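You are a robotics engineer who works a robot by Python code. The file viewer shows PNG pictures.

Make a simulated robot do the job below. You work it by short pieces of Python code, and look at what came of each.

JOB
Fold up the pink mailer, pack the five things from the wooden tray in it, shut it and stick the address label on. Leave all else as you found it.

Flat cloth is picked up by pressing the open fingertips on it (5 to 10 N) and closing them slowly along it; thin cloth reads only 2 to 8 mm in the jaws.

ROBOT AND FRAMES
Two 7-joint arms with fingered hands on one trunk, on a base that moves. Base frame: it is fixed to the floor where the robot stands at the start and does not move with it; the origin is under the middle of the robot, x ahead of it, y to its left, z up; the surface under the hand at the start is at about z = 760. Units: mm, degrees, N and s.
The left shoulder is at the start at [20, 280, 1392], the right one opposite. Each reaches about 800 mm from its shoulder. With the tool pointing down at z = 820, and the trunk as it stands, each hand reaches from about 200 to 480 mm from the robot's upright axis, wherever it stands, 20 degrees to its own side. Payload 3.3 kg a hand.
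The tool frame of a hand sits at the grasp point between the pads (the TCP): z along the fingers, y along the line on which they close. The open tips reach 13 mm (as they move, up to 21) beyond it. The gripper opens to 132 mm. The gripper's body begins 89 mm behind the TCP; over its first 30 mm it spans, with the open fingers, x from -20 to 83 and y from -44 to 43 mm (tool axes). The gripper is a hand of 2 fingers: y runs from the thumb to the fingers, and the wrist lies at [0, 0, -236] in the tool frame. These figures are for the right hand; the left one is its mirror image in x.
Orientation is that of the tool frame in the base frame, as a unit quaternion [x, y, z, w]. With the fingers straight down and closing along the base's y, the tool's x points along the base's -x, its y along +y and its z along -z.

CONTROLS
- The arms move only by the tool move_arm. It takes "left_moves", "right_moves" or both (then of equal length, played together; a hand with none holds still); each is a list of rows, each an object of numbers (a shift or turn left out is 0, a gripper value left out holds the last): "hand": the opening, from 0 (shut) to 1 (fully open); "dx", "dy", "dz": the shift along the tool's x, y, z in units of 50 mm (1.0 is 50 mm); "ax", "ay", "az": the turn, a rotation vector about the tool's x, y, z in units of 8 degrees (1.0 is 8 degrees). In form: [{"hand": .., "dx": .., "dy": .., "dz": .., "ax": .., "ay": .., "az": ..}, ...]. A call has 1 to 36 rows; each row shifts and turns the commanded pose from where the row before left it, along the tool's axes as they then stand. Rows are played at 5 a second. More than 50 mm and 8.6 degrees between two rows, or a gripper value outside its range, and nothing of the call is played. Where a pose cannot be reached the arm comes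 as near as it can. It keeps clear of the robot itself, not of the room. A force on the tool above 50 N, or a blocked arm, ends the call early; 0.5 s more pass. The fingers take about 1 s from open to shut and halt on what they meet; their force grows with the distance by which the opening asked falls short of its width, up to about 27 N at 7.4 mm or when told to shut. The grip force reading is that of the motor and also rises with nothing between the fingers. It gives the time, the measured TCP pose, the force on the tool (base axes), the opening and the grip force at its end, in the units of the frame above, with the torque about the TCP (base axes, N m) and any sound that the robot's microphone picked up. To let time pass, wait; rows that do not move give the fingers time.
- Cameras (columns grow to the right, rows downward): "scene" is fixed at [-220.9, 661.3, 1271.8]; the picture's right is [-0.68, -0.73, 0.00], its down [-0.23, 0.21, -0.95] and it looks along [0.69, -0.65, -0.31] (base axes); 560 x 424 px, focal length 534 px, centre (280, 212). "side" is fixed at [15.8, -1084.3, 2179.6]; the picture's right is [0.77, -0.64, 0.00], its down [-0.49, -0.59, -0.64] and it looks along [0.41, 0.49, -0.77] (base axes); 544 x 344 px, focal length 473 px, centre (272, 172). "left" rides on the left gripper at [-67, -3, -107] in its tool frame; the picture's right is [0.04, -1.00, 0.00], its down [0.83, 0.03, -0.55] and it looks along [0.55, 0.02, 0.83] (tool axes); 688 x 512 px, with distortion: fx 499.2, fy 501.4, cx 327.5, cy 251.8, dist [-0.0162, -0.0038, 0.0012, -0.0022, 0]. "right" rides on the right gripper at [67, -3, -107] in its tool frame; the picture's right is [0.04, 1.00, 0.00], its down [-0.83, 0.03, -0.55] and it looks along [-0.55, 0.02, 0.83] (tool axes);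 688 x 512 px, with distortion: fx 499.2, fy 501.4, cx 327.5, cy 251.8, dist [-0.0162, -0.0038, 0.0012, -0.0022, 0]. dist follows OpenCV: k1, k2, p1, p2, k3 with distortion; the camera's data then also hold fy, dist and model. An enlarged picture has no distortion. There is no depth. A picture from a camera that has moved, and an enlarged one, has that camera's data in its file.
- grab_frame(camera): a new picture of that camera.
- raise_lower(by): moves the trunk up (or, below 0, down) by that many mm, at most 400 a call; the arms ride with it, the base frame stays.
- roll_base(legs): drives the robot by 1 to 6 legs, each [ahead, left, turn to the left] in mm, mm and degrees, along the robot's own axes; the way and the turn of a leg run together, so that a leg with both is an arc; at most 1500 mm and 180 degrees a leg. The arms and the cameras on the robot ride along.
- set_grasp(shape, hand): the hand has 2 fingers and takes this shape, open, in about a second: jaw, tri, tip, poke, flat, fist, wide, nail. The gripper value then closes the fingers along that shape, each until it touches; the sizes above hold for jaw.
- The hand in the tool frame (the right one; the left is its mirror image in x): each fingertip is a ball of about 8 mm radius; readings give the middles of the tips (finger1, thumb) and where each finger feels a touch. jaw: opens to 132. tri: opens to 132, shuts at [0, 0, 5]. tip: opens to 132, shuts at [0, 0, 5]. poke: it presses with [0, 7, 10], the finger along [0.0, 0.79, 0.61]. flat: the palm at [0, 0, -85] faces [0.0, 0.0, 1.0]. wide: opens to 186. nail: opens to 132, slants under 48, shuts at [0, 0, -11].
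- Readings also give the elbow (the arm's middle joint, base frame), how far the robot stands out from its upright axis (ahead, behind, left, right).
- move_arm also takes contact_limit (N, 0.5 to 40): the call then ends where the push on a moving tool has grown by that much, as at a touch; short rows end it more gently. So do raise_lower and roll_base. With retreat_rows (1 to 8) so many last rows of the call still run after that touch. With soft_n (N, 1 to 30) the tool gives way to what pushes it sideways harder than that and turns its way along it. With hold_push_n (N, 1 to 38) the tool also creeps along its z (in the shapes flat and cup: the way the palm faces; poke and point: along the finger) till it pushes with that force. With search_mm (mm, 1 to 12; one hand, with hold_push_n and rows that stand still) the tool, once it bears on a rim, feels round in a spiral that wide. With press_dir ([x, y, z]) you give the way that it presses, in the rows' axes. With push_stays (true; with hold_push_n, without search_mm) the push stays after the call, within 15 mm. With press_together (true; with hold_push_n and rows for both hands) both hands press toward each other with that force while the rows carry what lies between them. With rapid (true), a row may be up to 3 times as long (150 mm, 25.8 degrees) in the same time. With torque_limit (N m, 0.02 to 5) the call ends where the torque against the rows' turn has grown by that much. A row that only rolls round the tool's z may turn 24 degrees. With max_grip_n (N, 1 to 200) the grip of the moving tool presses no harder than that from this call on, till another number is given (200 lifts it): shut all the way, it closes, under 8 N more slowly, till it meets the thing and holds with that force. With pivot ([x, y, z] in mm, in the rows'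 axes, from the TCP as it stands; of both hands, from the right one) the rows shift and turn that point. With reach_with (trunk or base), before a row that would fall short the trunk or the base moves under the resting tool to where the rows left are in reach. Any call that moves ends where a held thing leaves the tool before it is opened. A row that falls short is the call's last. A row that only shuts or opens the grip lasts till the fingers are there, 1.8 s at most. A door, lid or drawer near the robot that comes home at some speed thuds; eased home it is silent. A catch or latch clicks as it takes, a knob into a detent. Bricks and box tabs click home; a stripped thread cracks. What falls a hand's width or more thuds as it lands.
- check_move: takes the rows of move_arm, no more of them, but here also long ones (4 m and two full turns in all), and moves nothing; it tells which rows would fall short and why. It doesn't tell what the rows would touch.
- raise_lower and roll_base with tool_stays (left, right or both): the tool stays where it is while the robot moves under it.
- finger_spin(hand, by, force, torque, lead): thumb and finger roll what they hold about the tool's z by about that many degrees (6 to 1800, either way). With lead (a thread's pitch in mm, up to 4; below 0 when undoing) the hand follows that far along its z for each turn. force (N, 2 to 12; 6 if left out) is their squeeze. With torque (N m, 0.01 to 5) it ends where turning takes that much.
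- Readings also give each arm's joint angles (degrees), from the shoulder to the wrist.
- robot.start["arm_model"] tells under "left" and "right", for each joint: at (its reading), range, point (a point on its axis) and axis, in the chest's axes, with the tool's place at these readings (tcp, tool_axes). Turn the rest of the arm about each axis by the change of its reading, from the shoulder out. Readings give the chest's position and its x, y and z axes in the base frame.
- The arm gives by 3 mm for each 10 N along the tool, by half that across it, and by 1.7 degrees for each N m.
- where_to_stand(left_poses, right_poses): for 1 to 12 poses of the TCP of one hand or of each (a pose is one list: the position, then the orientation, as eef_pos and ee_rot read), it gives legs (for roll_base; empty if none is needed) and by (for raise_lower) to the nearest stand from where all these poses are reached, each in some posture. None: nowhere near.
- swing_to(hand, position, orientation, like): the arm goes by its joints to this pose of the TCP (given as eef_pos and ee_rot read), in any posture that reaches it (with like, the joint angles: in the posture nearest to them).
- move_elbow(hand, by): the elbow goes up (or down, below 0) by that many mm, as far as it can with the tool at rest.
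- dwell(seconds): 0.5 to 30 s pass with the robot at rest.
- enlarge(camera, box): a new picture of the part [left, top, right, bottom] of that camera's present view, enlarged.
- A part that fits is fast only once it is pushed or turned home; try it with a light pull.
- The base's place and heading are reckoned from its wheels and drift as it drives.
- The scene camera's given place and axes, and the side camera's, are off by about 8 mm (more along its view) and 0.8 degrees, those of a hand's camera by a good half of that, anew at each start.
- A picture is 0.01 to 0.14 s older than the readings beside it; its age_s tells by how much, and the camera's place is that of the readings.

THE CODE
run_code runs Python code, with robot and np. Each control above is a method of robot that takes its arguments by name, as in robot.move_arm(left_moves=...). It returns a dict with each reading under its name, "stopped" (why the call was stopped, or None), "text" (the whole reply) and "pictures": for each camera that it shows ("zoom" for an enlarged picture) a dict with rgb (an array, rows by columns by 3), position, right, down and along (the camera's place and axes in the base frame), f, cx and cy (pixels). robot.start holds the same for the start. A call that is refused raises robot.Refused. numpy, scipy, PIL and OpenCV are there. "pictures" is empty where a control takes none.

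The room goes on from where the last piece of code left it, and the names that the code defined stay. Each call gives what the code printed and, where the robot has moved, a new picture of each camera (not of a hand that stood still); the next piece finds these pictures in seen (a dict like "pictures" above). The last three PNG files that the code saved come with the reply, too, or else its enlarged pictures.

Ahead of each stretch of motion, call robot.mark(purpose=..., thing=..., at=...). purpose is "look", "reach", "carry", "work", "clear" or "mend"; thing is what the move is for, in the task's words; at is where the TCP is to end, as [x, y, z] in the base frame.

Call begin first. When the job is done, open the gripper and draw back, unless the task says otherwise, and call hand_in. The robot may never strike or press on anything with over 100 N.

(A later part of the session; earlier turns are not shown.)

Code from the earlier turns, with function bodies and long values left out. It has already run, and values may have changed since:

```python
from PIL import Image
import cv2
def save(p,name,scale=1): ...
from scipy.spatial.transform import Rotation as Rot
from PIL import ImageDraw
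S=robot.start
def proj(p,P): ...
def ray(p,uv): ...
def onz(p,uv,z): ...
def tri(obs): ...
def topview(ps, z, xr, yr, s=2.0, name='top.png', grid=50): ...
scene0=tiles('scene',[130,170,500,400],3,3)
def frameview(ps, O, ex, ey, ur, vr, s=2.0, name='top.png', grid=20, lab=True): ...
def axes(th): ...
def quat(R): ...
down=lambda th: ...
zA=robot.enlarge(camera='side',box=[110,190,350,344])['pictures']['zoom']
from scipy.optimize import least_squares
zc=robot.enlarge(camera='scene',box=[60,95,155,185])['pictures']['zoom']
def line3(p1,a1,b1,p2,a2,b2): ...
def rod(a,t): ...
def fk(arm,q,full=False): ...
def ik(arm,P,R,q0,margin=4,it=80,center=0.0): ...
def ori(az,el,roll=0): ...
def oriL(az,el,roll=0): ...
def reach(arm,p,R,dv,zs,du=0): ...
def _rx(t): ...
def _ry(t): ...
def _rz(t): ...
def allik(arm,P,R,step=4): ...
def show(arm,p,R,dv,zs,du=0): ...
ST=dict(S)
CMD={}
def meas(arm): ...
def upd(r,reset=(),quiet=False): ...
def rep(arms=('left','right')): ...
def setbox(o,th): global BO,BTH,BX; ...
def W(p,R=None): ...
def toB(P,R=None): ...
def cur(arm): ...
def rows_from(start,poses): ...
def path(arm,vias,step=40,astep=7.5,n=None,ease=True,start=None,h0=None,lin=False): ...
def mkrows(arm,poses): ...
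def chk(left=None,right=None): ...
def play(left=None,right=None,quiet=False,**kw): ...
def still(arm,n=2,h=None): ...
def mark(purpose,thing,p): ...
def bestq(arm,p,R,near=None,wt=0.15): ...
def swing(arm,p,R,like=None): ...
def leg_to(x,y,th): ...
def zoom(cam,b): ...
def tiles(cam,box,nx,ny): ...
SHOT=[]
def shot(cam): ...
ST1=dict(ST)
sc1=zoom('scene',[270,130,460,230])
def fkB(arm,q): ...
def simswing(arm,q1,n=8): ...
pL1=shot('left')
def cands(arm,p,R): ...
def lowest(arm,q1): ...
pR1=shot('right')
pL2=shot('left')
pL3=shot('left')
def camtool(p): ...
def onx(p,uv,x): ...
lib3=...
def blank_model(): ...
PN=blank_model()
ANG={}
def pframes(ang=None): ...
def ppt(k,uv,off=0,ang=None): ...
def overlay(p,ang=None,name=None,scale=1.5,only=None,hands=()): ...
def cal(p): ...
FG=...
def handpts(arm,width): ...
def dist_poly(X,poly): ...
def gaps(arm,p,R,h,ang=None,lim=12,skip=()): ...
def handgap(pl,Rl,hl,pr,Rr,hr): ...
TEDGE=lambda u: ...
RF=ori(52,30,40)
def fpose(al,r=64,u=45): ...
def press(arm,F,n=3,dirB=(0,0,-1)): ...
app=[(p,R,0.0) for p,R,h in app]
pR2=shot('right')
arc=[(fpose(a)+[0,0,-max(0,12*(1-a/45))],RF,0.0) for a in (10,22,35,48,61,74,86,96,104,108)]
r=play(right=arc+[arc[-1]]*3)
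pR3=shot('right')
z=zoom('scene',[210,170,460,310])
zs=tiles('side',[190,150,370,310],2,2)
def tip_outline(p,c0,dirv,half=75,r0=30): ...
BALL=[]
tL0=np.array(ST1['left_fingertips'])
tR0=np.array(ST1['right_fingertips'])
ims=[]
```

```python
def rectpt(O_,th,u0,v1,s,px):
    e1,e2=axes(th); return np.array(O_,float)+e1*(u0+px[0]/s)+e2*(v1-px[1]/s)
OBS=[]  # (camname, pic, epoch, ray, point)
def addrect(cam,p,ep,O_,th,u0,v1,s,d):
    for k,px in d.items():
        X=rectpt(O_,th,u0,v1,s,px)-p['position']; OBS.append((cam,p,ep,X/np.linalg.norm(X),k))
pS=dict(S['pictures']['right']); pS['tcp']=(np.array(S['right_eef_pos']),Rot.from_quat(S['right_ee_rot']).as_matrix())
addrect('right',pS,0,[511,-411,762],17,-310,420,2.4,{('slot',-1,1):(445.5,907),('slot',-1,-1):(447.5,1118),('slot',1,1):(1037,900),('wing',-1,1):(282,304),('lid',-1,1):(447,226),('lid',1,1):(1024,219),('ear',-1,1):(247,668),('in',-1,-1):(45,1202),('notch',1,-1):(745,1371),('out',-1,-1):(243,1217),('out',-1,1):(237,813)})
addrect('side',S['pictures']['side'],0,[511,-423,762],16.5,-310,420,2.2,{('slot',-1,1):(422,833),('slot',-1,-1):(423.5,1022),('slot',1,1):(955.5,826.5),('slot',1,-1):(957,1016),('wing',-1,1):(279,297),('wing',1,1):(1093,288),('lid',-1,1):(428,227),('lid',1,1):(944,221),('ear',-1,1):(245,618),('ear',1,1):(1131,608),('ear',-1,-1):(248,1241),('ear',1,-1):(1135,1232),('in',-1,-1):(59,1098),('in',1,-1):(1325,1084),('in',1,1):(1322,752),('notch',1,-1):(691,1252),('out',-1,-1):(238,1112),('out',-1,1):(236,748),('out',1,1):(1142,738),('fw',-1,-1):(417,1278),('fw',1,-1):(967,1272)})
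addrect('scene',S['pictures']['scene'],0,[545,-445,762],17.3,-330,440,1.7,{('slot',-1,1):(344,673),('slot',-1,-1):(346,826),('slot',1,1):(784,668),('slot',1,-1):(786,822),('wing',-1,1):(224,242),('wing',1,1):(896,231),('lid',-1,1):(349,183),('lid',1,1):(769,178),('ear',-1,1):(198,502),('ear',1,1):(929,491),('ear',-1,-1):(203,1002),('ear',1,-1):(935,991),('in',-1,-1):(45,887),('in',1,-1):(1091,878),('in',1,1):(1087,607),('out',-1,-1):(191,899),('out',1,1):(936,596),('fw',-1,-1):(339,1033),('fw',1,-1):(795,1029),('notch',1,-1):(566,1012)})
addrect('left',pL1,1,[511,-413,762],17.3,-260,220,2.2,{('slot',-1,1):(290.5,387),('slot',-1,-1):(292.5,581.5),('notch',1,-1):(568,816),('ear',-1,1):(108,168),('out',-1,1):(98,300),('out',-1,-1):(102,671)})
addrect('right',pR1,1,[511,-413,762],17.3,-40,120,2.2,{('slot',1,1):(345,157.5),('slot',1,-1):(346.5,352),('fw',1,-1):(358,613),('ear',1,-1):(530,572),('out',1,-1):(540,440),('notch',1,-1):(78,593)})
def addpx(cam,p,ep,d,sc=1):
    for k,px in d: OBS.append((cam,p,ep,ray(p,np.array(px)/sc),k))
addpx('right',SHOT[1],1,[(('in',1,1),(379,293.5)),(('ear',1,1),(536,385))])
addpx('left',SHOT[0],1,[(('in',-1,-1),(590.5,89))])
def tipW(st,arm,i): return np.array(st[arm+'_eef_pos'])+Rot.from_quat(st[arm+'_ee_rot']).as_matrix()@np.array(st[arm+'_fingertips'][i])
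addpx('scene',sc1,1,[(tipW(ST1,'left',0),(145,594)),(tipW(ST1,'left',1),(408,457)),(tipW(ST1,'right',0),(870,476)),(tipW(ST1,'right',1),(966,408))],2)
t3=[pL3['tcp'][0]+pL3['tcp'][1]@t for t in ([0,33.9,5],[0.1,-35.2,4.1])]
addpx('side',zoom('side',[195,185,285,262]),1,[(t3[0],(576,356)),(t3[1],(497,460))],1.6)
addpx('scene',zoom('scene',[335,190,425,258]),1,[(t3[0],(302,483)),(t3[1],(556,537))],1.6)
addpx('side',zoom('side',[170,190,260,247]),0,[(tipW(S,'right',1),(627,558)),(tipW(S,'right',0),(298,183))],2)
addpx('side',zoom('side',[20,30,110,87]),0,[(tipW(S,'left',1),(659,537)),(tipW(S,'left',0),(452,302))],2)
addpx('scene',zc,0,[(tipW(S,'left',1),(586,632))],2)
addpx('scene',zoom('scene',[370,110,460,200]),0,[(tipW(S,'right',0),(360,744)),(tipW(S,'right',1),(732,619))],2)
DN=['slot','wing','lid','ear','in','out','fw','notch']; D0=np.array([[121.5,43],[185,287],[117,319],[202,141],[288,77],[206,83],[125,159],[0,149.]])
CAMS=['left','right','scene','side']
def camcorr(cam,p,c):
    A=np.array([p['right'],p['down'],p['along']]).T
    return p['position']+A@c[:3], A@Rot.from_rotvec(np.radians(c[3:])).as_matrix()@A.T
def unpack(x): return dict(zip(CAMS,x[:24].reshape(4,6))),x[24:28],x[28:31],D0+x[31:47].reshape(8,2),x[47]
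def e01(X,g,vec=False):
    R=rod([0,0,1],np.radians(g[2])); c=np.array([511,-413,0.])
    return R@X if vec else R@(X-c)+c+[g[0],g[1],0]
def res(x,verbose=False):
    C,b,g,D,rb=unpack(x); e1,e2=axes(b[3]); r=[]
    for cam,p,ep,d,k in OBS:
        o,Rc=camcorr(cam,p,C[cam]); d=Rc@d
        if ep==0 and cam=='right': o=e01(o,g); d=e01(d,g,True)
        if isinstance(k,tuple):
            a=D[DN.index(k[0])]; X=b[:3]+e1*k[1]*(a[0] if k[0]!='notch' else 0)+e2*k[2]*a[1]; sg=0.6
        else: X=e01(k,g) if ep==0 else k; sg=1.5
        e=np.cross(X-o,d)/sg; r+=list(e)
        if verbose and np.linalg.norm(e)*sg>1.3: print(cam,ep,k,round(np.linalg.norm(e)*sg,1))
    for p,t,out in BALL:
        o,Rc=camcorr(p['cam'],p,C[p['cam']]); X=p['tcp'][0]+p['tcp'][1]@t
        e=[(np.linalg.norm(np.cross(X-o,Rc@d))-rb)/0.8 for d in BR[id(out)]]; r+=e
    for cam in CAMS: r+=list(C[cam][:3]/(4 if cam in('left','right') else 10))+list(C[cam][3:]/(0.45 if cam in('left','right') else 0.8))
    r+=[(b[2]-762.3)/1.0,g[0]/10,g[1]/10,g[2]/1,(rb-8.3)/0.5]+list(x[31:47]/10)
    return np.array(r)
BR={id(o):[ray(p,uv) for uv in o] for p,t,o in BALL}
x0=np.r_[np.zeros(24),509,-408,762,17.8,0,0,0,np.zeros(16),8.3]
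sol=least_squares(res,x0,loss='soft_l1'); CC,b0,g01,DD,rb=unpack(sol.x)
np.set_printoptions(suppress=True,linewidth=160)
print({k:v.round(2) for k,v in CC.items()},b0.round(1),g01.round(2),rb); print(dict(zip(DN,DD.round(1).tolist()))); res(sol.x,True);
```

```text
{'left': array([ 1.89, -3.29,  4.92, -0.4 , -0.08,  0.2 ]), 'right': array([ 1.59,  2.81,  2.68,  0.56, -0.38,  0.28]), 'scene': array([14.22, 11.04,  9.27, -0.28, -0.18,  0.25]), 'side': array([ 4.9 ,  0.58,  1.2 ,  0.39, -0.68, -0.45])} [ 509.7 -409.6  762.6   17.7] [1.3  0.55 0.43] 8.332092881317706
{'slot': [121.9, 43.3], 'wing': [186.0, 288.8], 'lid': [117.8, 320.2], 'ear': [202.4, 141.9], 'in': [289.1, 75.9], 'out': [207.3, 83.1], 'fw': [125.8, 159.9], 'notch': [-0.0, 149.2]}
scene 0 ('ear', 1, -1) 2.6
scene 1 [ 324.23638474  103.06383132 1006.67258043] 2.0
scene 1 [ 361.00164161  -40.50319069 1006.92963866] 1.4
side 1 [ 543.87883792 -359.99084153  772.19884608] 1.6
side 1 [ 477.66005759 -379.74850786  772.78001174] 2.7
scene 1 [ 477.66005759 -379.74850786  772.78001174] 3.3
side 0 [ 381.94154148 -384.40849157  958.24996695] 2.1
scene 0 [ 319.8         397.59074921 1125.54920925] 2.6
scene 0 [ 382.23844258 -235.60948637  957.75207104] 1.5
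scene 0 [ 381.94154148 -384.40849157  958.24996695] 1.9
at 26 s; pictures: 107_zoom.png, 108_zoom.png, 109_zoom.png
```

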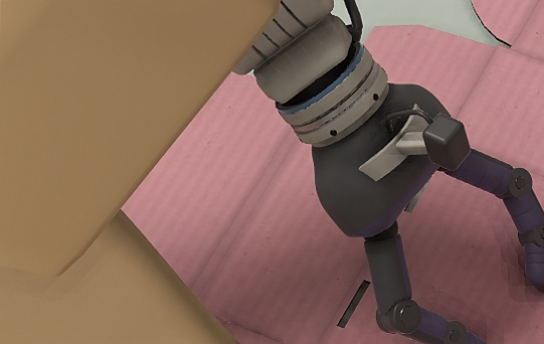

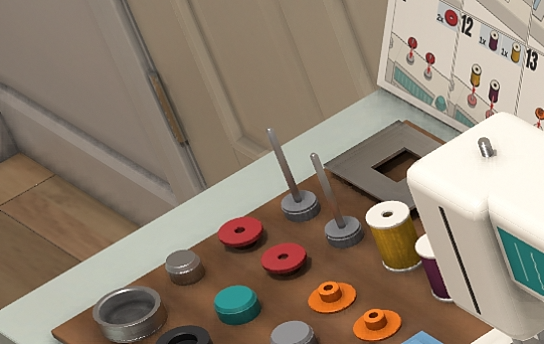

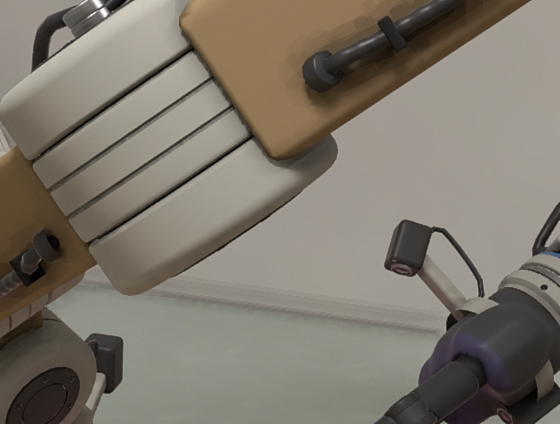

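```python
def cal(p):
    if p.get('caled'): return p
    cam=p.get('cam')
    if cam is None:
        cam='scene' if abs(p['position'][0]+220.9)<1 else 'side' if abs(p['position'][2]-2179.6)<1 else min(('left','right'),key=lambda a:np.linalg.norm(p['position']-meas(a)[0]))
    o,Rc=camcorr(cam,p,CC[cam]); q=dict(p); q['position']=o; q['caled']=True
    for k in('right','down','along'): q[k]=Rc@p[k]
    return q
_zoom0=zoom
def zoom(cam,b):
    p=_zoom0(cam,b); p['cam']=cam
    if cam in('left','right'): p['tcp']=meas(cam)
    return p
_proj0=proj
def proj(p,P):
    uv=_proj0(p,P); d=np.asarray(P,float)-p['position']; z=d@p['along']
    bad=np.linalg.norm(d,axis=-1)>2.2*z
    return np.where(bad[...,None],-1e4,uv)
lib3=lib3.replace("def cal(p): return p\n","")
for a,b in (('(-128,-81),(128,-81),(128,81),(-128,81)','(-128.5,-81.3),(128.5,-81.3),(128.5,81.3),(-128.5,81.3)'),('(0,-81)','(0,-81.3)'),('(0,81)','(0,81.3)'),('159','159.8'),('319','320.2'),('125,','125.7,'),('*125,','*125.7,'),('117,','117.8,'),('(128,','(128.5,'),('*128,','*128.5,'),('206,','207.3,'),('213,','214.2,'),('288,','289.1,'),('290.5','291.5'),('(185,287)','(186,288.8)'),('(185,228)','(186,229)'),('390','391'),(',-77)',',-76)'),(',77)',',76)')):
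    lib3=lib3.replace(a,b)
exec(lib3); print(PN['sideR'],PN['beR'],PN['lid'])
def fit(picks,angs=(),pose=True,apply=True):
    """picks: (pic,px,panel,(u,v)[,off])"""
    rays=[(cal(q[0])['position'],ray(cal(q[0]),q[1])) for q in picks]
    def f(x):
        e1,e2=axes(BTH+x[2]); X=np.array([e1,e2,[0,0,1]]).T; o=BO+BX@[x[0],x[1],0]; T=pframes(dict(zip(angs,x[3:]))); r=[]
        for q,(c,d) in zip(picks,rays):
            R,t=T[q[2]]; P=o+X@(R@np.array([q[3][0],q[3][1],-1.+(q[4] if len(q)>4 else 1)])+t); r+=list(np.cross(P-c,d))
        return np.r_[r,x[:3]*(0.001 if pose else 100),(x[3:]-x0[3:])*0.003]
    x0=np.r_[0,0,0,[ANG.get(a,0) for a in angs]].astype(float)
    s=least_squares(f,x0); x=s.x
    print('shift',x[:3].round(1),dict(zip(angs,x[3:].round(1).tolist())),'res',np.linalg.norm(s.fun[:3*len(picks)].reshape(-1,3),axis=1).round(1))
    if apply:
        if pose: setbox(BO+BX@[x[0],x[1],0],BTH+x[2])
        ANG.update(dict(zip(angs,x[3:].tolist())))
    return x
# picks from the rectified side view (old frame) and the scene zoom
Oold=BO+[0,-10,0]; thold=BTH; ps=shot('side'); pc=zoom('scene',[210,170,460,310])
rp=lambda px:_proj0(ps,rectpt(Oold,thold,-360,440,1.5,px))
setbox([509.7,-409.6,762.6],17.7); ANG['front']=25
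fit([(ps,rp((715.5,515)),'base',(121.9,43.3)),(ps,rp((735,643)),'base',(121.9,-43.3)),(ps,rp((376,699)),'base',(-121.9,-43.3)),(ps,rp((208,226)),'wingL',(-186,288.8)),(ps,rp((755,139)),'wingR',(186,288.8)),(ps,rp((991,653)),'inR',(289.1,-76)),
 (pc,np.array((770,508))/2,'base',(-121.9,-43.3)),(pc,np.array((607,487))/2,'base',(-121.9,43.3)),(pc,np.array((992,392))/2,'front',(0,-149.2)),(pR3,(295,316),'front',(0,-149.2))],['front'])
print(BO,BTH); rep()
overlay(pR3,None,'a.png'); overlay(pc,None,'b.png',2)
c=camtool({**cal(pR3),'tcp':pR3['tcp']}); print([onx(c,uv,10.5).round(1) for uv in [(415,222),(531,312),(187,226),(25,305)]])
c=camtool(cal(pL3)); print([onx(c,uv,-10.5).round(1) for uv in [(106,247),(524,239),(-5,352),(690,327)]])
c=camtool(cal(pR1)); print([onx(c,uv,10.5).round(1) for uv in [(654,247),(695,346)]])
```

```text
('base', (128.5, 0), (1, 0), [(128.5, -81), (136, -83), (207.3, -83), (207.3, 83), (136, 83), (128.5, 81)]) ('back', (125.7, 0), (1, 0), [(125.7, 84), (198, 84), (202, 88), (202, 141), (178, 153), (125.7, 157)]) ('back', (0, 159.8), (0, 1), [(-117.8, 159.8), (117.8, 159.8), (117.8, 320.2), (-117.8, 320.2)])
shift [-5.8 38.5  9.6] {'front': 29.0} res [0.5 0.3 0.4 0.1 0.3 0.9 0.5 0.3 1.6 1. ]
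[ 544.61667529 -392.32699223  762.6       ] 27.279735349753384
left t 25.6 box [-38.6 -17.5  14.1] cmd-meas [ 0.4 -1.3 -1. ] ang 0.3 F [-0.6  1.5  9.2] w 50.5 g 0.1 q [ 51  23 -85  70 -38   5 125]
right t 25.6 box [  28.  -120.1   70.8] cmd-meas [-0.5  1.5  0.6] ang 0.4 F [0.1 0.5 0.6] w 3.9 g 0.1 q [ 25  41 -91 111  16 -22 163]
[array([ 10.5,  20.6, -10.9]), array([ 10.5,  36. , -40.6]), array([ 10.5, -27.9, -15.4]), array([ 10.5, -48.1, -42.2])]
[array([-10.5,  46.7, -15.1]), array([-10.5, -40.3, -17.8]), array([-10.5,  53.7, -45.4]), array([-10.5, -58.1, -44.7])]
[array([ 10.5,  67.2, -20.2]), array([ 10.5,  57.7, -48.9])]
at 26 s; pictures: a.png, b.png
```

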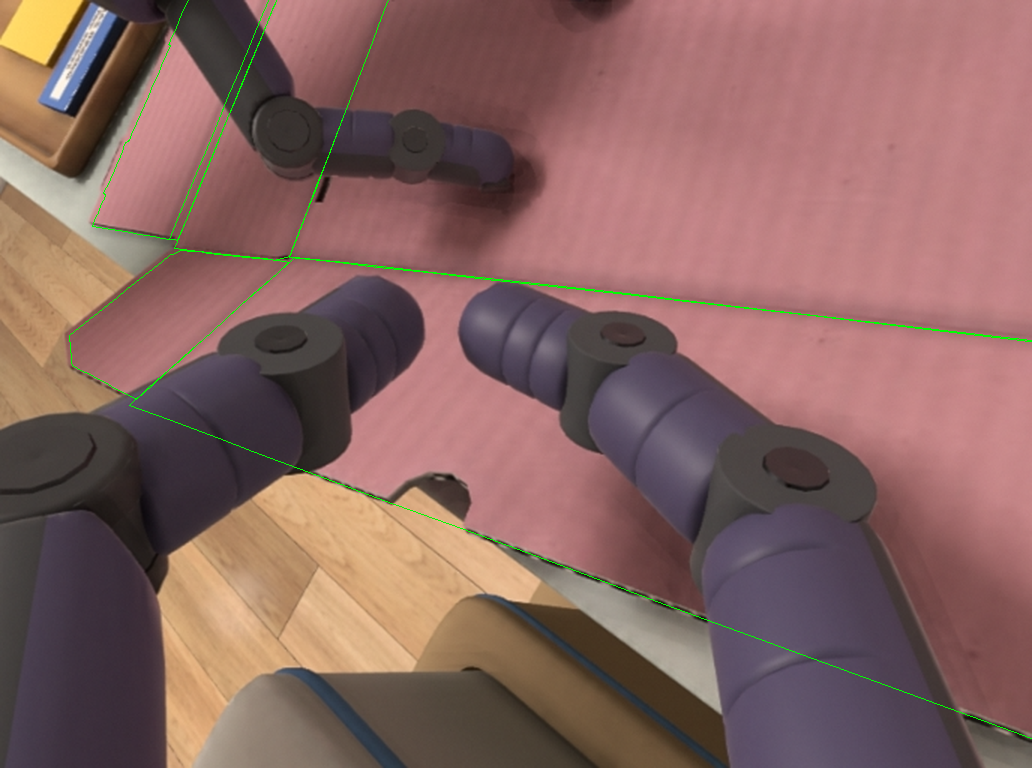

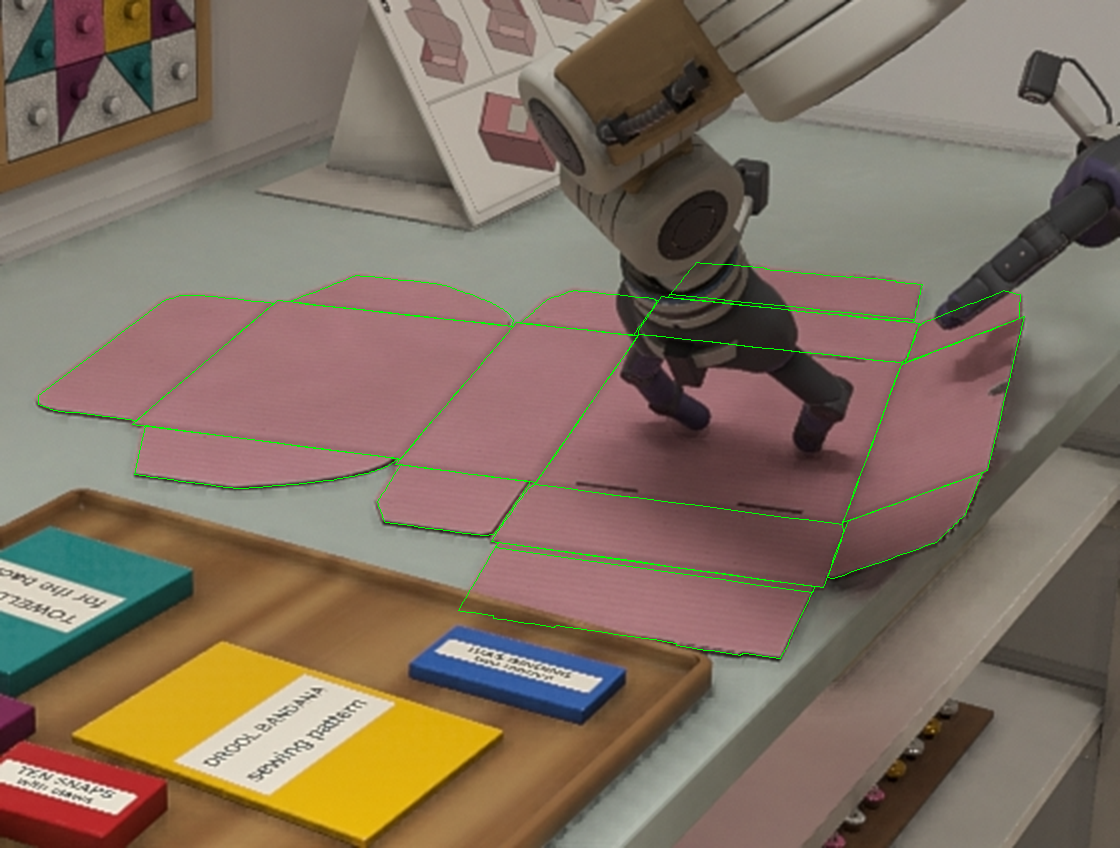

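```python
FG.update({0:[(33,-88),(42,-41),(24,-13),(8.5,5)],52:[(33,-88),(56,-45),(44,-16),(34.5,5)],132:[(33,-88),(58,-48),(67,-20),(74.5,5)]})
# table front edge in the world, from the calibrated pictures
ea=onz(cal(SHOT[0]),(108,124),760.6); eb=onz(cal(SHOT[0]),(680,108.5),760.6); ec=onz(cal(pR1),(500,425),760.6)
ed=onz(cal({**zA,'cam':'side'}),np.array((897,612))/2.2,760.6); ee=onz(cal({**zA,'cam':'side'}),np.array((1085,742))/2.2,760.6)
E_=np.array([ea,eb,ec,ed,ee]); co=np.polyfit(E_[:,1],E_[:,0],1); print(E_.round(0),np.degrees(np.arctan(-co[0])),(np.polyval(co,E_[:,1])-E_[:,0]).round(1))
def TEDGE(u):
    a=toB([np.polyval(co,0),0,762]); b=toB([np.polyval(co,-800),-800,762]); return a[1]+(b[1]-a[1])*(u-a[0])/(b[0]-a[0])
print(TEDGE(np.array([-200,0,40,200])), 'chest',toB(ST['chest position']))
RH2=oriL(-5,72); pH=np.array([-25,12,13.2])
print(bestq('left',pH,RH2,ST['left_joint angles']),gaps('left',pH,RH2,1,{'front':125},lim=25))
pl=path('left',[([-38,-12,36],None,0.6),([-28,8,42],oriL(-25,68),1.0),(pH+[0,0,9],RH2,1.0)],astep=8.2)
print([gaps('left',*x,lim=8) for x in pl]); chk(left=pl)
RF=ori(44,28,32); tipo=RF@[0,8.5,5]
def fpose(al,r=58,u=60): return ppt('front',(u,-81.3-r),-9.3,{'front':al})-tipo
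for al in(29,45,60,75,90,105,120):
    p=fpose(al); print(al,p.round(0),gaps('right',p,RF,0,{'front':al}),bestq('right',p,RF,ST['right_joint angles']),handgap(pH,RH2,1,p,RF,0))
```

```text
[[ 254.  174.  761.]
 [ 352. -230.  761.]
 [ 453. -642.  761.]
 [ 445. -645.  761.]
 [ 480. -781.  761.]] 13.341673859738869 [ 0.8 -1.2 -4.8  4.4  0.9]
[-106.1702061  -155.80622194 -165.7334251  -205.44223777] chest [ -80.68743941 -395.75037512  509.6       ]
(array([ 28.,  -5., -50.,  69., -13., -81., 160.]), 12, array([-269., -185.,  263.])) {'base': (0.1, 'f2.5'), 'front': (14.6, 't0.4'), 'sideL': (21.6, 'f2.5'), 'table': (2.1, 'f2.5')}
[{}, {}, {}, {}, {}, {}, {}, {}, {}, {}, {}, {}, {}, {}, {}]
left_moves 15 every row is in reach
left fingertips at the last pose, as now bent (base frame): [[533.0, -334.0, 777.0], [558.0, -395.0, 777.0]]
29 [  56. -143.   25.] {'front': (-6.1, 't2.3'), 'feR': (2.3, 'f0.4')} (array([-15.,  26., -29.,  99., -25.,  -7., 128.]), 44, array([ 299., -515.,  245.])) (118.4, 't0.5', 'f2.5')
45 [  56. -136.   40.] {'front': (-0.7, 't2.5'), 'feR': (7.3, 'f0.4')} (array([-16.,  23., -24., 102., -30., -10., 128.]), 42, array([ 289., -517.,  242.])) (107.6, 't0.5', 'f2.5')
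60 [  56. -125.   51.] {'front': (0.0, 'f2.5'), 'feR': (10.7, 'f0.5')} (array([-13.,  26., -27., 104., -28., -11., 132.]), 40, array([ 301., -506.,  244.])) (95.7, 't0.5', 'f2.5')
75 [  56. -112.   59.] {'front': (0.0, 'f2.5')} (array([-12.,  23., -23., 104., -33., -14., 132.]), 40, array([ 290., -499.,  238.])) (82.4, 't0.5', 'f2.5')
90 [ 56. -97.  63.] {'front': (-0.0, 'f2.5')} (array([-10.,  20., -21., 103., -36., -15., 132.]), 40, array([ 282., -488.,  233.])) (68.3, 't0.5', 'f2.5')
105 [ 56. -82.  64.] {'front': (0.0, 'f2.5')} (array([ -7.,  19., -20., 100., -38., -16., 132.]), 40, array([ 277., -474.,  230.])) (53.9, 't0.5', 'f2.5')
120 [ 56. -67.  60.] {'front': (-0.0, 'f2.5')} (array([ -4.,  18., -21.,  97., -38., -15., 132.]), 40, array([ 276., -459.,  229.])) (40.7, 't0.5', 'f2.5')
at 26 s; pictures: scene, side
```

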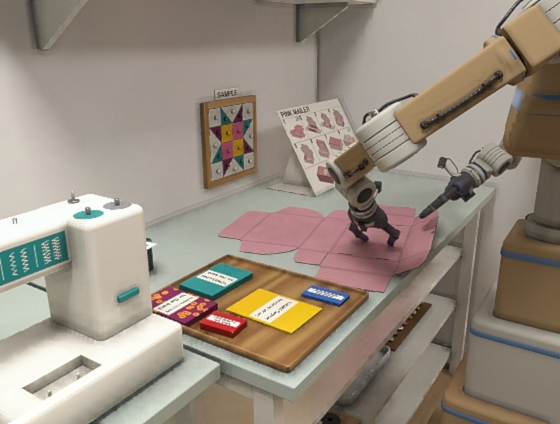

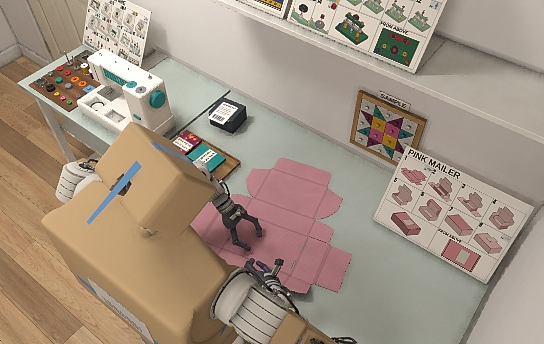

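```python
RH2=oriL(-28,72); pH=np.array([-25,22,13.2])
print(bestq('left',pH,RH2,ST['left_joint angles']),gaps('left',pH,RH2,1,{'front':125},lim=25))
pl=path('left',[([-38,-12,34],None,0.7),([-28,14,38],oriL(-45,68),1.0),(pH+[0,0,10],RH2,1.0)],astep=8.2)
pr=path('right',[([50,-160,66],RF,0),([57,-180,35],RF,0),([56,-168,16],RF,0),([56,-146,15],RF,0)],n=len(pl))
print([gaps('right',*x,lim=6) for x in pr]); print([gaps('left',*x,lim=6) for x in pl]); chk(left=pl,right=pr)
```

```text
(array([ 28.,  -2., -42.,  70., -31., -74., 148.]), 21, array([-284., -177.,  263.])) {'base': (0.1, 'f2.5'), 'front': (6.4, 't0.4'), 'back': (15.2, 'f2.5'), 'table': (2.1, 'f2.5')}
[{}, {}, {}, {}, {}, {}, {}, {}, {}, {'table': (3.0, 'f1.5')}, {'table': (2.4, 'f1.5')}, {'front': (3.0, 't2.1'), 'table': (2.4, 'f1.5')}]
[{}, {}, {}, {}, {}, {}, {}, {}, {}, {}, {}, {}]
left_moves 12 every row is in reach
left fingertips at the last pose, as now bent (base frame): [[554.0, -327.0, 778.0], [553.0, -394.0, 778.0]]
right_moves 12 every row is in reach
right fingertips at the last pose, as now bent (base frame): [[445.0, -507.0, 773.0], [430.0, -496.0, 782.0]]
at 26 s; pictures: scene, side
```

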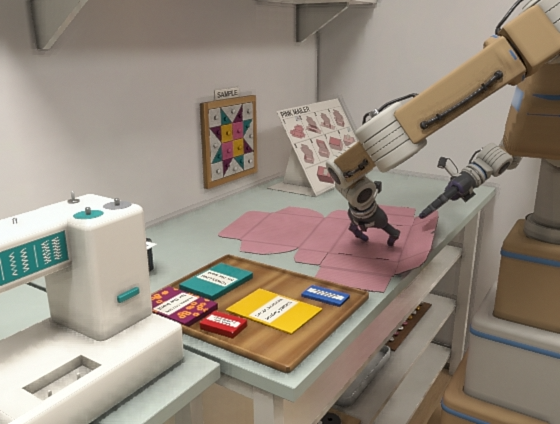

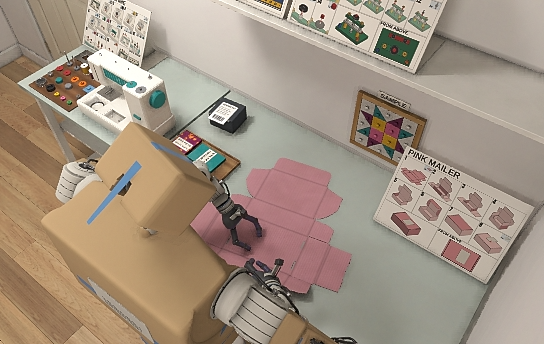

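```python
def sync(*arms):
    for a in arms: CMD[a]=meas(a)
mark('mend','pink mailer front wall',pr[-1][0])
r=play(left=pl,right=pr,quiet=True); rep(); print(r['right_fingertips'],r.get('right_touch')); sync('left','right')
r=press('left',10,4); rep(['left']); print(r.get('left_touch'),r['left_fingertips'],r.get('left_mean force'))
pR4=shot('right'); overlay(pR4,None,'a.png',1.2)
```

```text
left t 28.6 box [-24.4  21.1  19.2] cmd-meas [-0.6  0.9  4. ] ang 0.3 F [ 0.2 -0.4 -0.3] w 130.5 g 0.0 q [ 36   0 -48  68 -52 -70 174]
right t 28.6 box [  56.2 -145.3   15.1] cmd-meas [-0.2 -0.7 -0.1] ang 0.4 F [ 0.2 -0.7 -0.1] w 0.2 g 26.7 q [ 20  42 -94  98  21  -4 154]
[[1.1, 4.5, 5.2], [-0.1, -5.0, 3.5]] None
left joints allow a turn about the tool's z of: [360.0, -50.0]
left t 29.9 box [-24.2  21.1  12.2] cmd-meas [0. 0. 0.] ang 0.0 F [-1.6 -1.5 14.7] w 131.9 g 0.0 q [ 36   0 -50  67 -49 -68 172]
[[4.2, 80.3, 11.2], [5.1, -80.5, 11.6]] [[-0.6, 75.3, 5.1], [-0.7, -75.4, 5.4]] [-0.44, 0.4, 5.96]
at 30 s; pictures: scene, right, left, side, a.png
```

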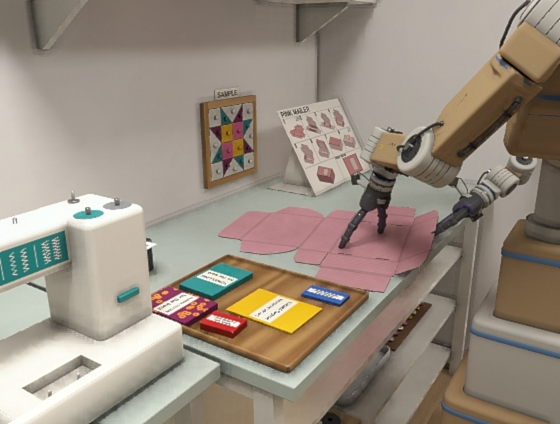

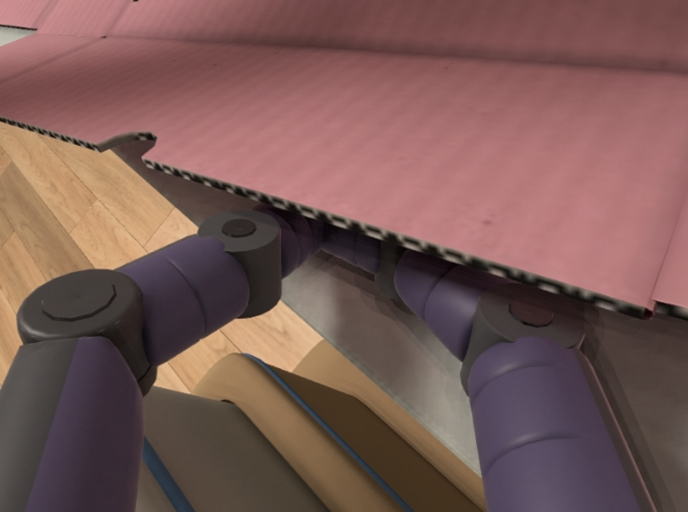

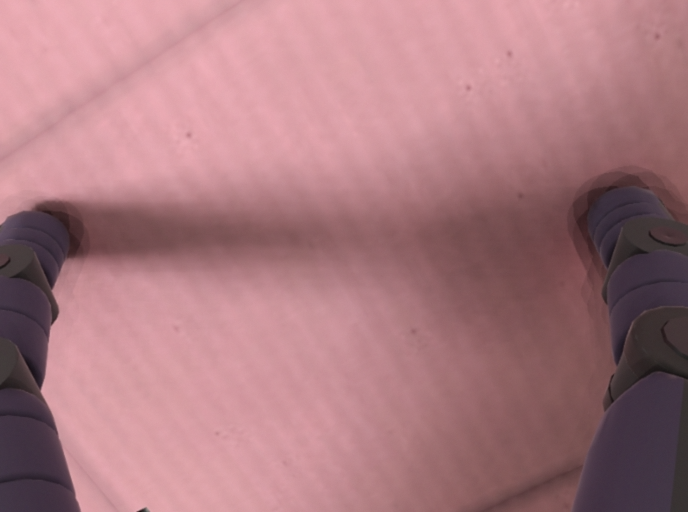

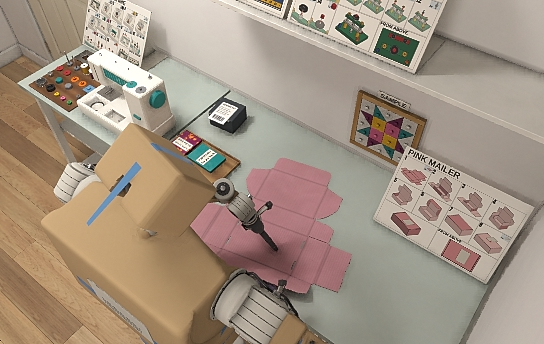

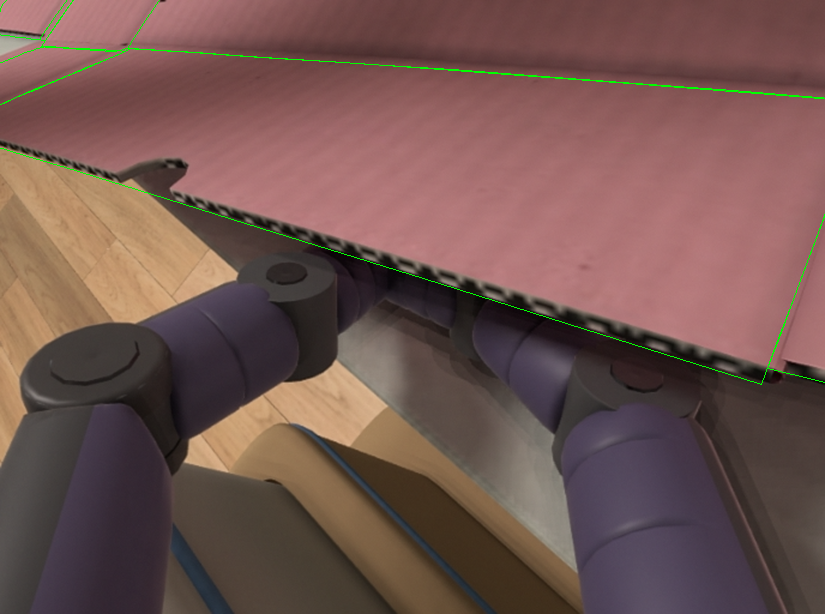

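```python
tipo=RF@[0,5.5,5]
arc=[(fpose(a)+[0,0,-max(0,7*(1-(a-29)/22))],RF,0.0) for a in (33,38,43,48,53,58,63,68,73,78,83,88,93,98,103,108,112)]
mark('work','pink mailer front wall',arc[-1][0])
r=play(right=arc+[arc[-1]]*3,contact_limit=6); rep(); print(BX.T@r.get('right_mean force',np.zeros(3)),r.get('right_touch'),r['right_moment'])
pR5=shot('right'); overlay(pR5,{'front':112},'a.png',1.2)
```

```text
right joints allow a turn about the tool's z of: [10.0, -350.0]
left t 34.8 box [-24.3  23.3  12.6] cmd-meas [ 0.1 -2.2 -0.4] ang 0.4 F [ 0.6  2.7 10.1] w 131.8 g 0.2 q [ 36   0 -50  67 -48 -68 172]
right t 34.8 box [ 59.6 -74.8  61.5] cmd-meas [-0.9  1.1 -0.3] ang 0.2 F [-0.8 -4.1 -0.4] w 0.2 g 27.3 q [ 31  42 -90 101  10 -10 163]
[ 0.26461547 -4.2432156  -0.94      ] None [0.01, -0.01, -0.01]
at 35 s; pictures: scene, right, side, a.png
```

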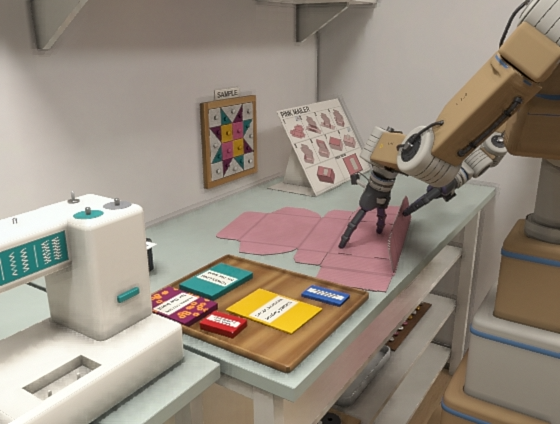

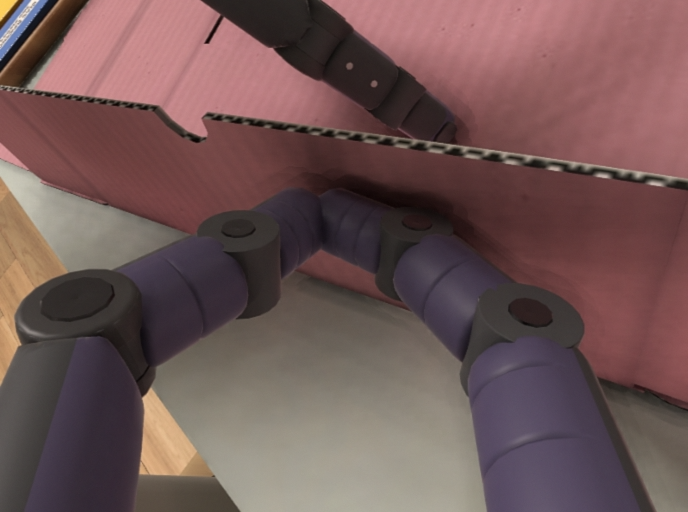

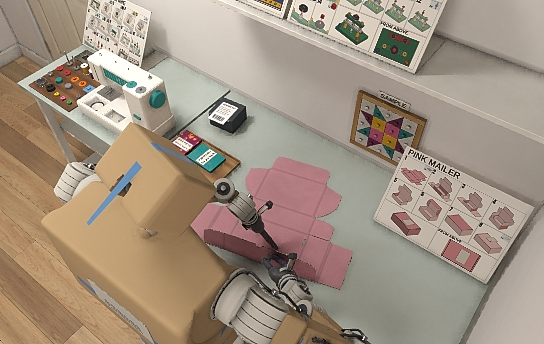

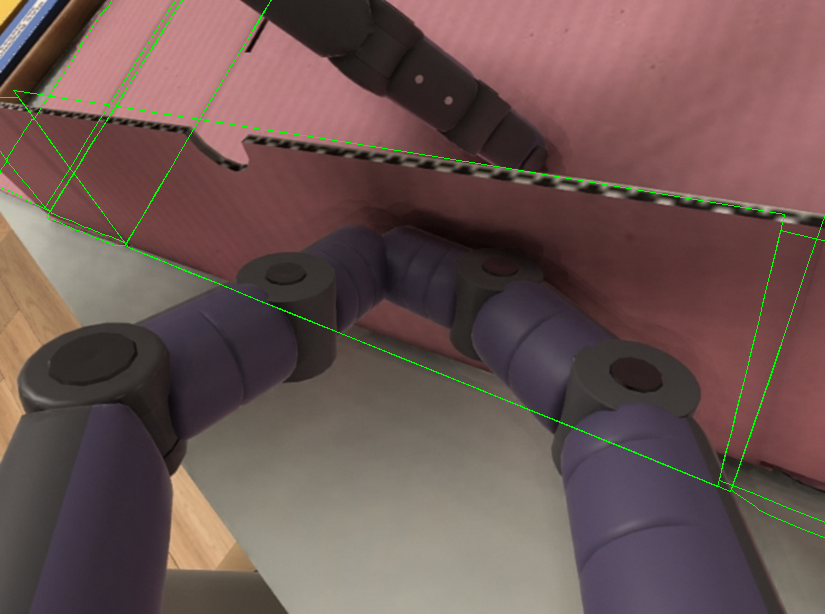

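```python
pc=zoom('scene',[300,180,440,300]); overlay(pc,{'front':108},'a.png',2)
pz=zoom('side',[185,190,355,297]); overlay(pz,{'front':108},'b.png',2.2)
```

```text
at 35 s; pictures: a.png, b.png
```

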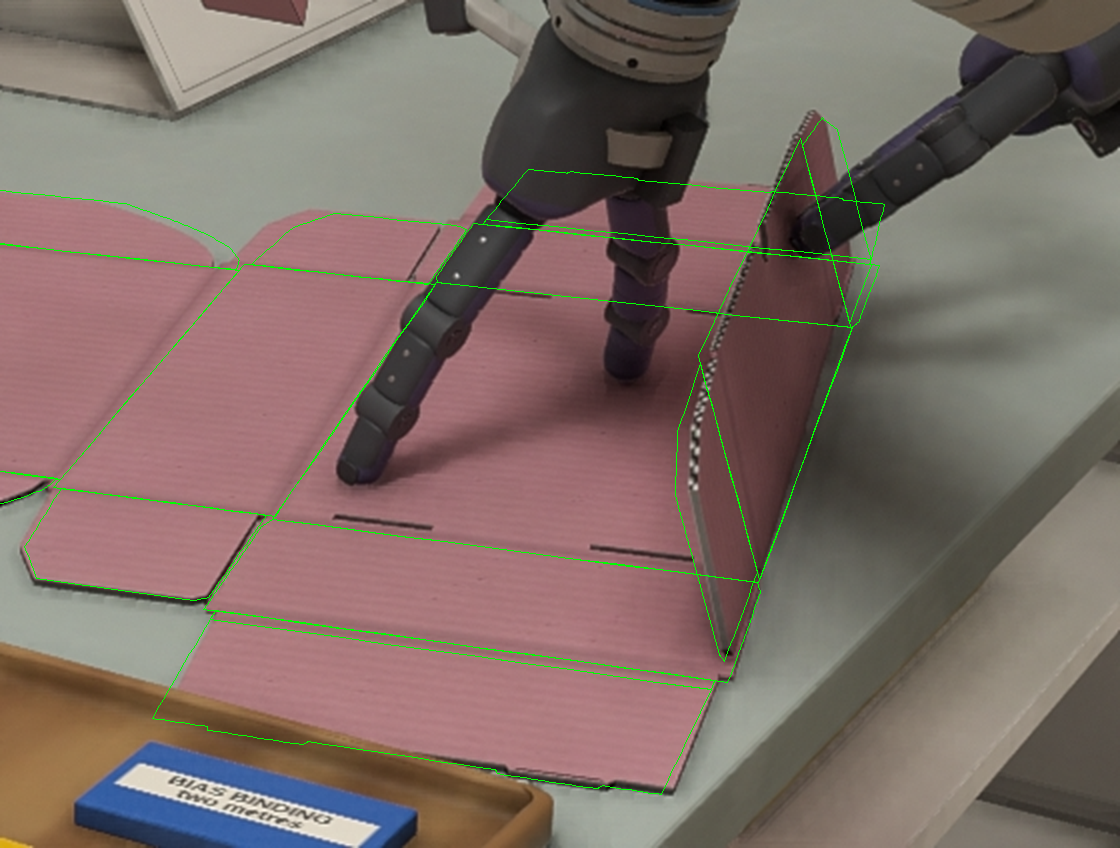

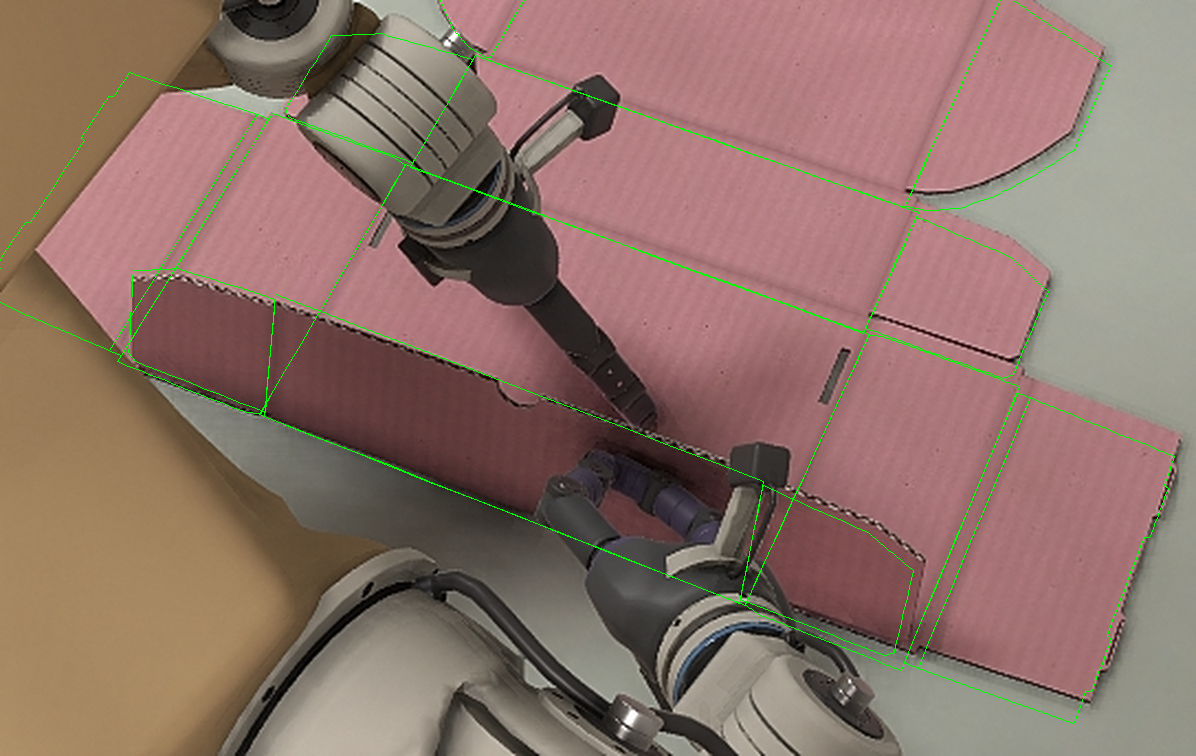

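```python
ANG['front']=105
A=lambda x,y,s:np.array((x,y))/s
fit([(pz,A(834,376,2.2),'base',(121.9,43.3)),(pz,A(1104,50,2.2),'wingR',(186,288.8)),(pz,A(1090,700,2.2),'inR',(289.1,-76)),(pc,A(383,521,2),'base',(-121.9,43.3)),(pc,A(673,787,2),'inL',(-289.1,-76)),(pc,A(694,487,2),'feL',(-202,-141),0),(pR5,(186,136),'front',(0,-149.2),0)],['front'])
a_max=ANG['front']
mark('work','pink mailer front wall',fpose(70))
press('left',18,3)
r=play(right=path('right',[(fpose(88),None,None),(fpose(68),None,None)],step=15)+[(fpose(68),RF,0.0)]*2,quiet=True); rep(); print(BX.T@r.get('right_mean force',np.zeros(3)))
pc=zoom('scene',[300,180,440,300]); overlay(pc,{'front':85},'a.png',1.6); pR6=shot('right')
```

```text
shift [1.  5.  1.5] {'front': 103.2} res [0.3 1.4 0.9 0.8 0.4 1.1 1.8]
left joints allow a turn about the tool's z of: [360.0, -50.0]
left t 37.1 box [-24.7  18.9  12.4] cmd-meas [-0.1  0.2 -0.3] ang 0.2 F [-1.8 -0.5 19. ] w 131.6 g 0.0 q [ 36   0 -50  67 -48 -68 172]
right t 37.1 box [  58.6 -118.2   53.7] cmd-meas [0.2 1.2 0.5] ang 0.1 F [-0.6 -1.9  0. ] w 0.2 g 27.4 q [ 28  45 -93 104  14  -9 159]
[0. 0. 0.]
at 37 s; pictures: scene, right, side, a.png
```

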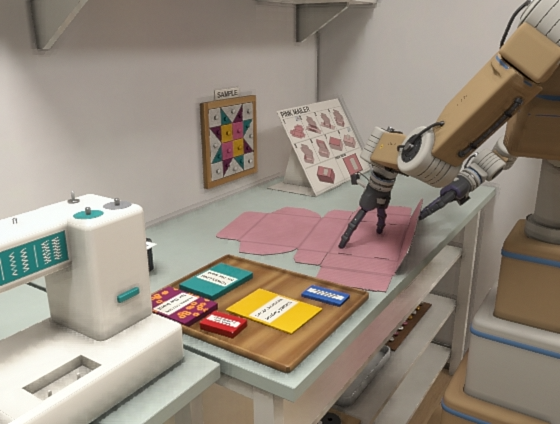

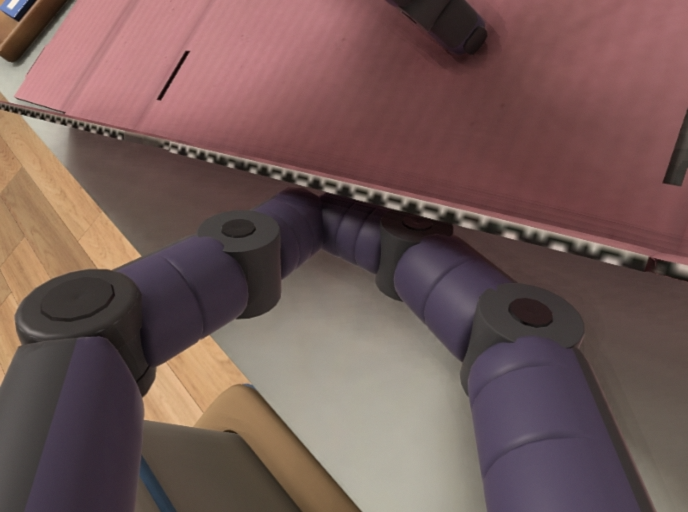

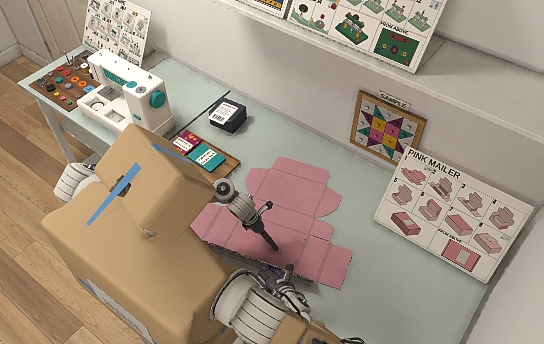

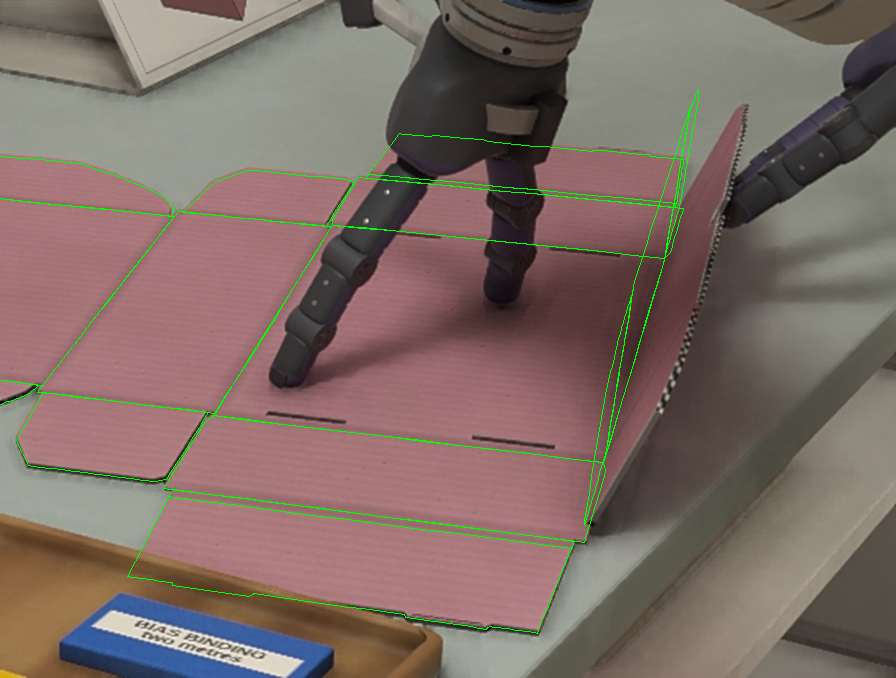

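```python
def force(arm,t=0.5):
    r=robot.dwell(seconds=t); upd(r,quiet=True); return (BX.T@np.array(r.get(arm+'_mean force',r[arm+'_contact_force']))).round(2)
fit([(pc,A(660,411,1.6),'feL',(-202,-141),0),(pR6,(652,265),'front',(125.7,-159.8),0)],['front'],pose=False)
print(force('right'))
mark('work','pink mailer front wall',fpose(48))
r=play(right=path('right',[(fpose(48),None,None)],step=15),quiet=True); rep(['right']); print(force('right'))
pc=zoom('scene',[300,180,440,300]); overlay(pc,{'front':55},'a.png',1.6); pR7=shot('right')
```

```text
shift [ 0. -0.  0.] {'front': 66.8} res [2.  1.7]
[ 0.15 -1.33  0.01]
right t 39.2 box [  58.6 -131.9   40. ] cmd-meas [ 0.2 -0.5  0.8] ang 0.2 F [-0.1  0.  -0.3] w 0.2 g 27.0 q [ 25  45 -93 102  16  -7 157]
[-0.15  0.05 -0.01]
at 40 s; pictures: scene, right, side, a.png
```

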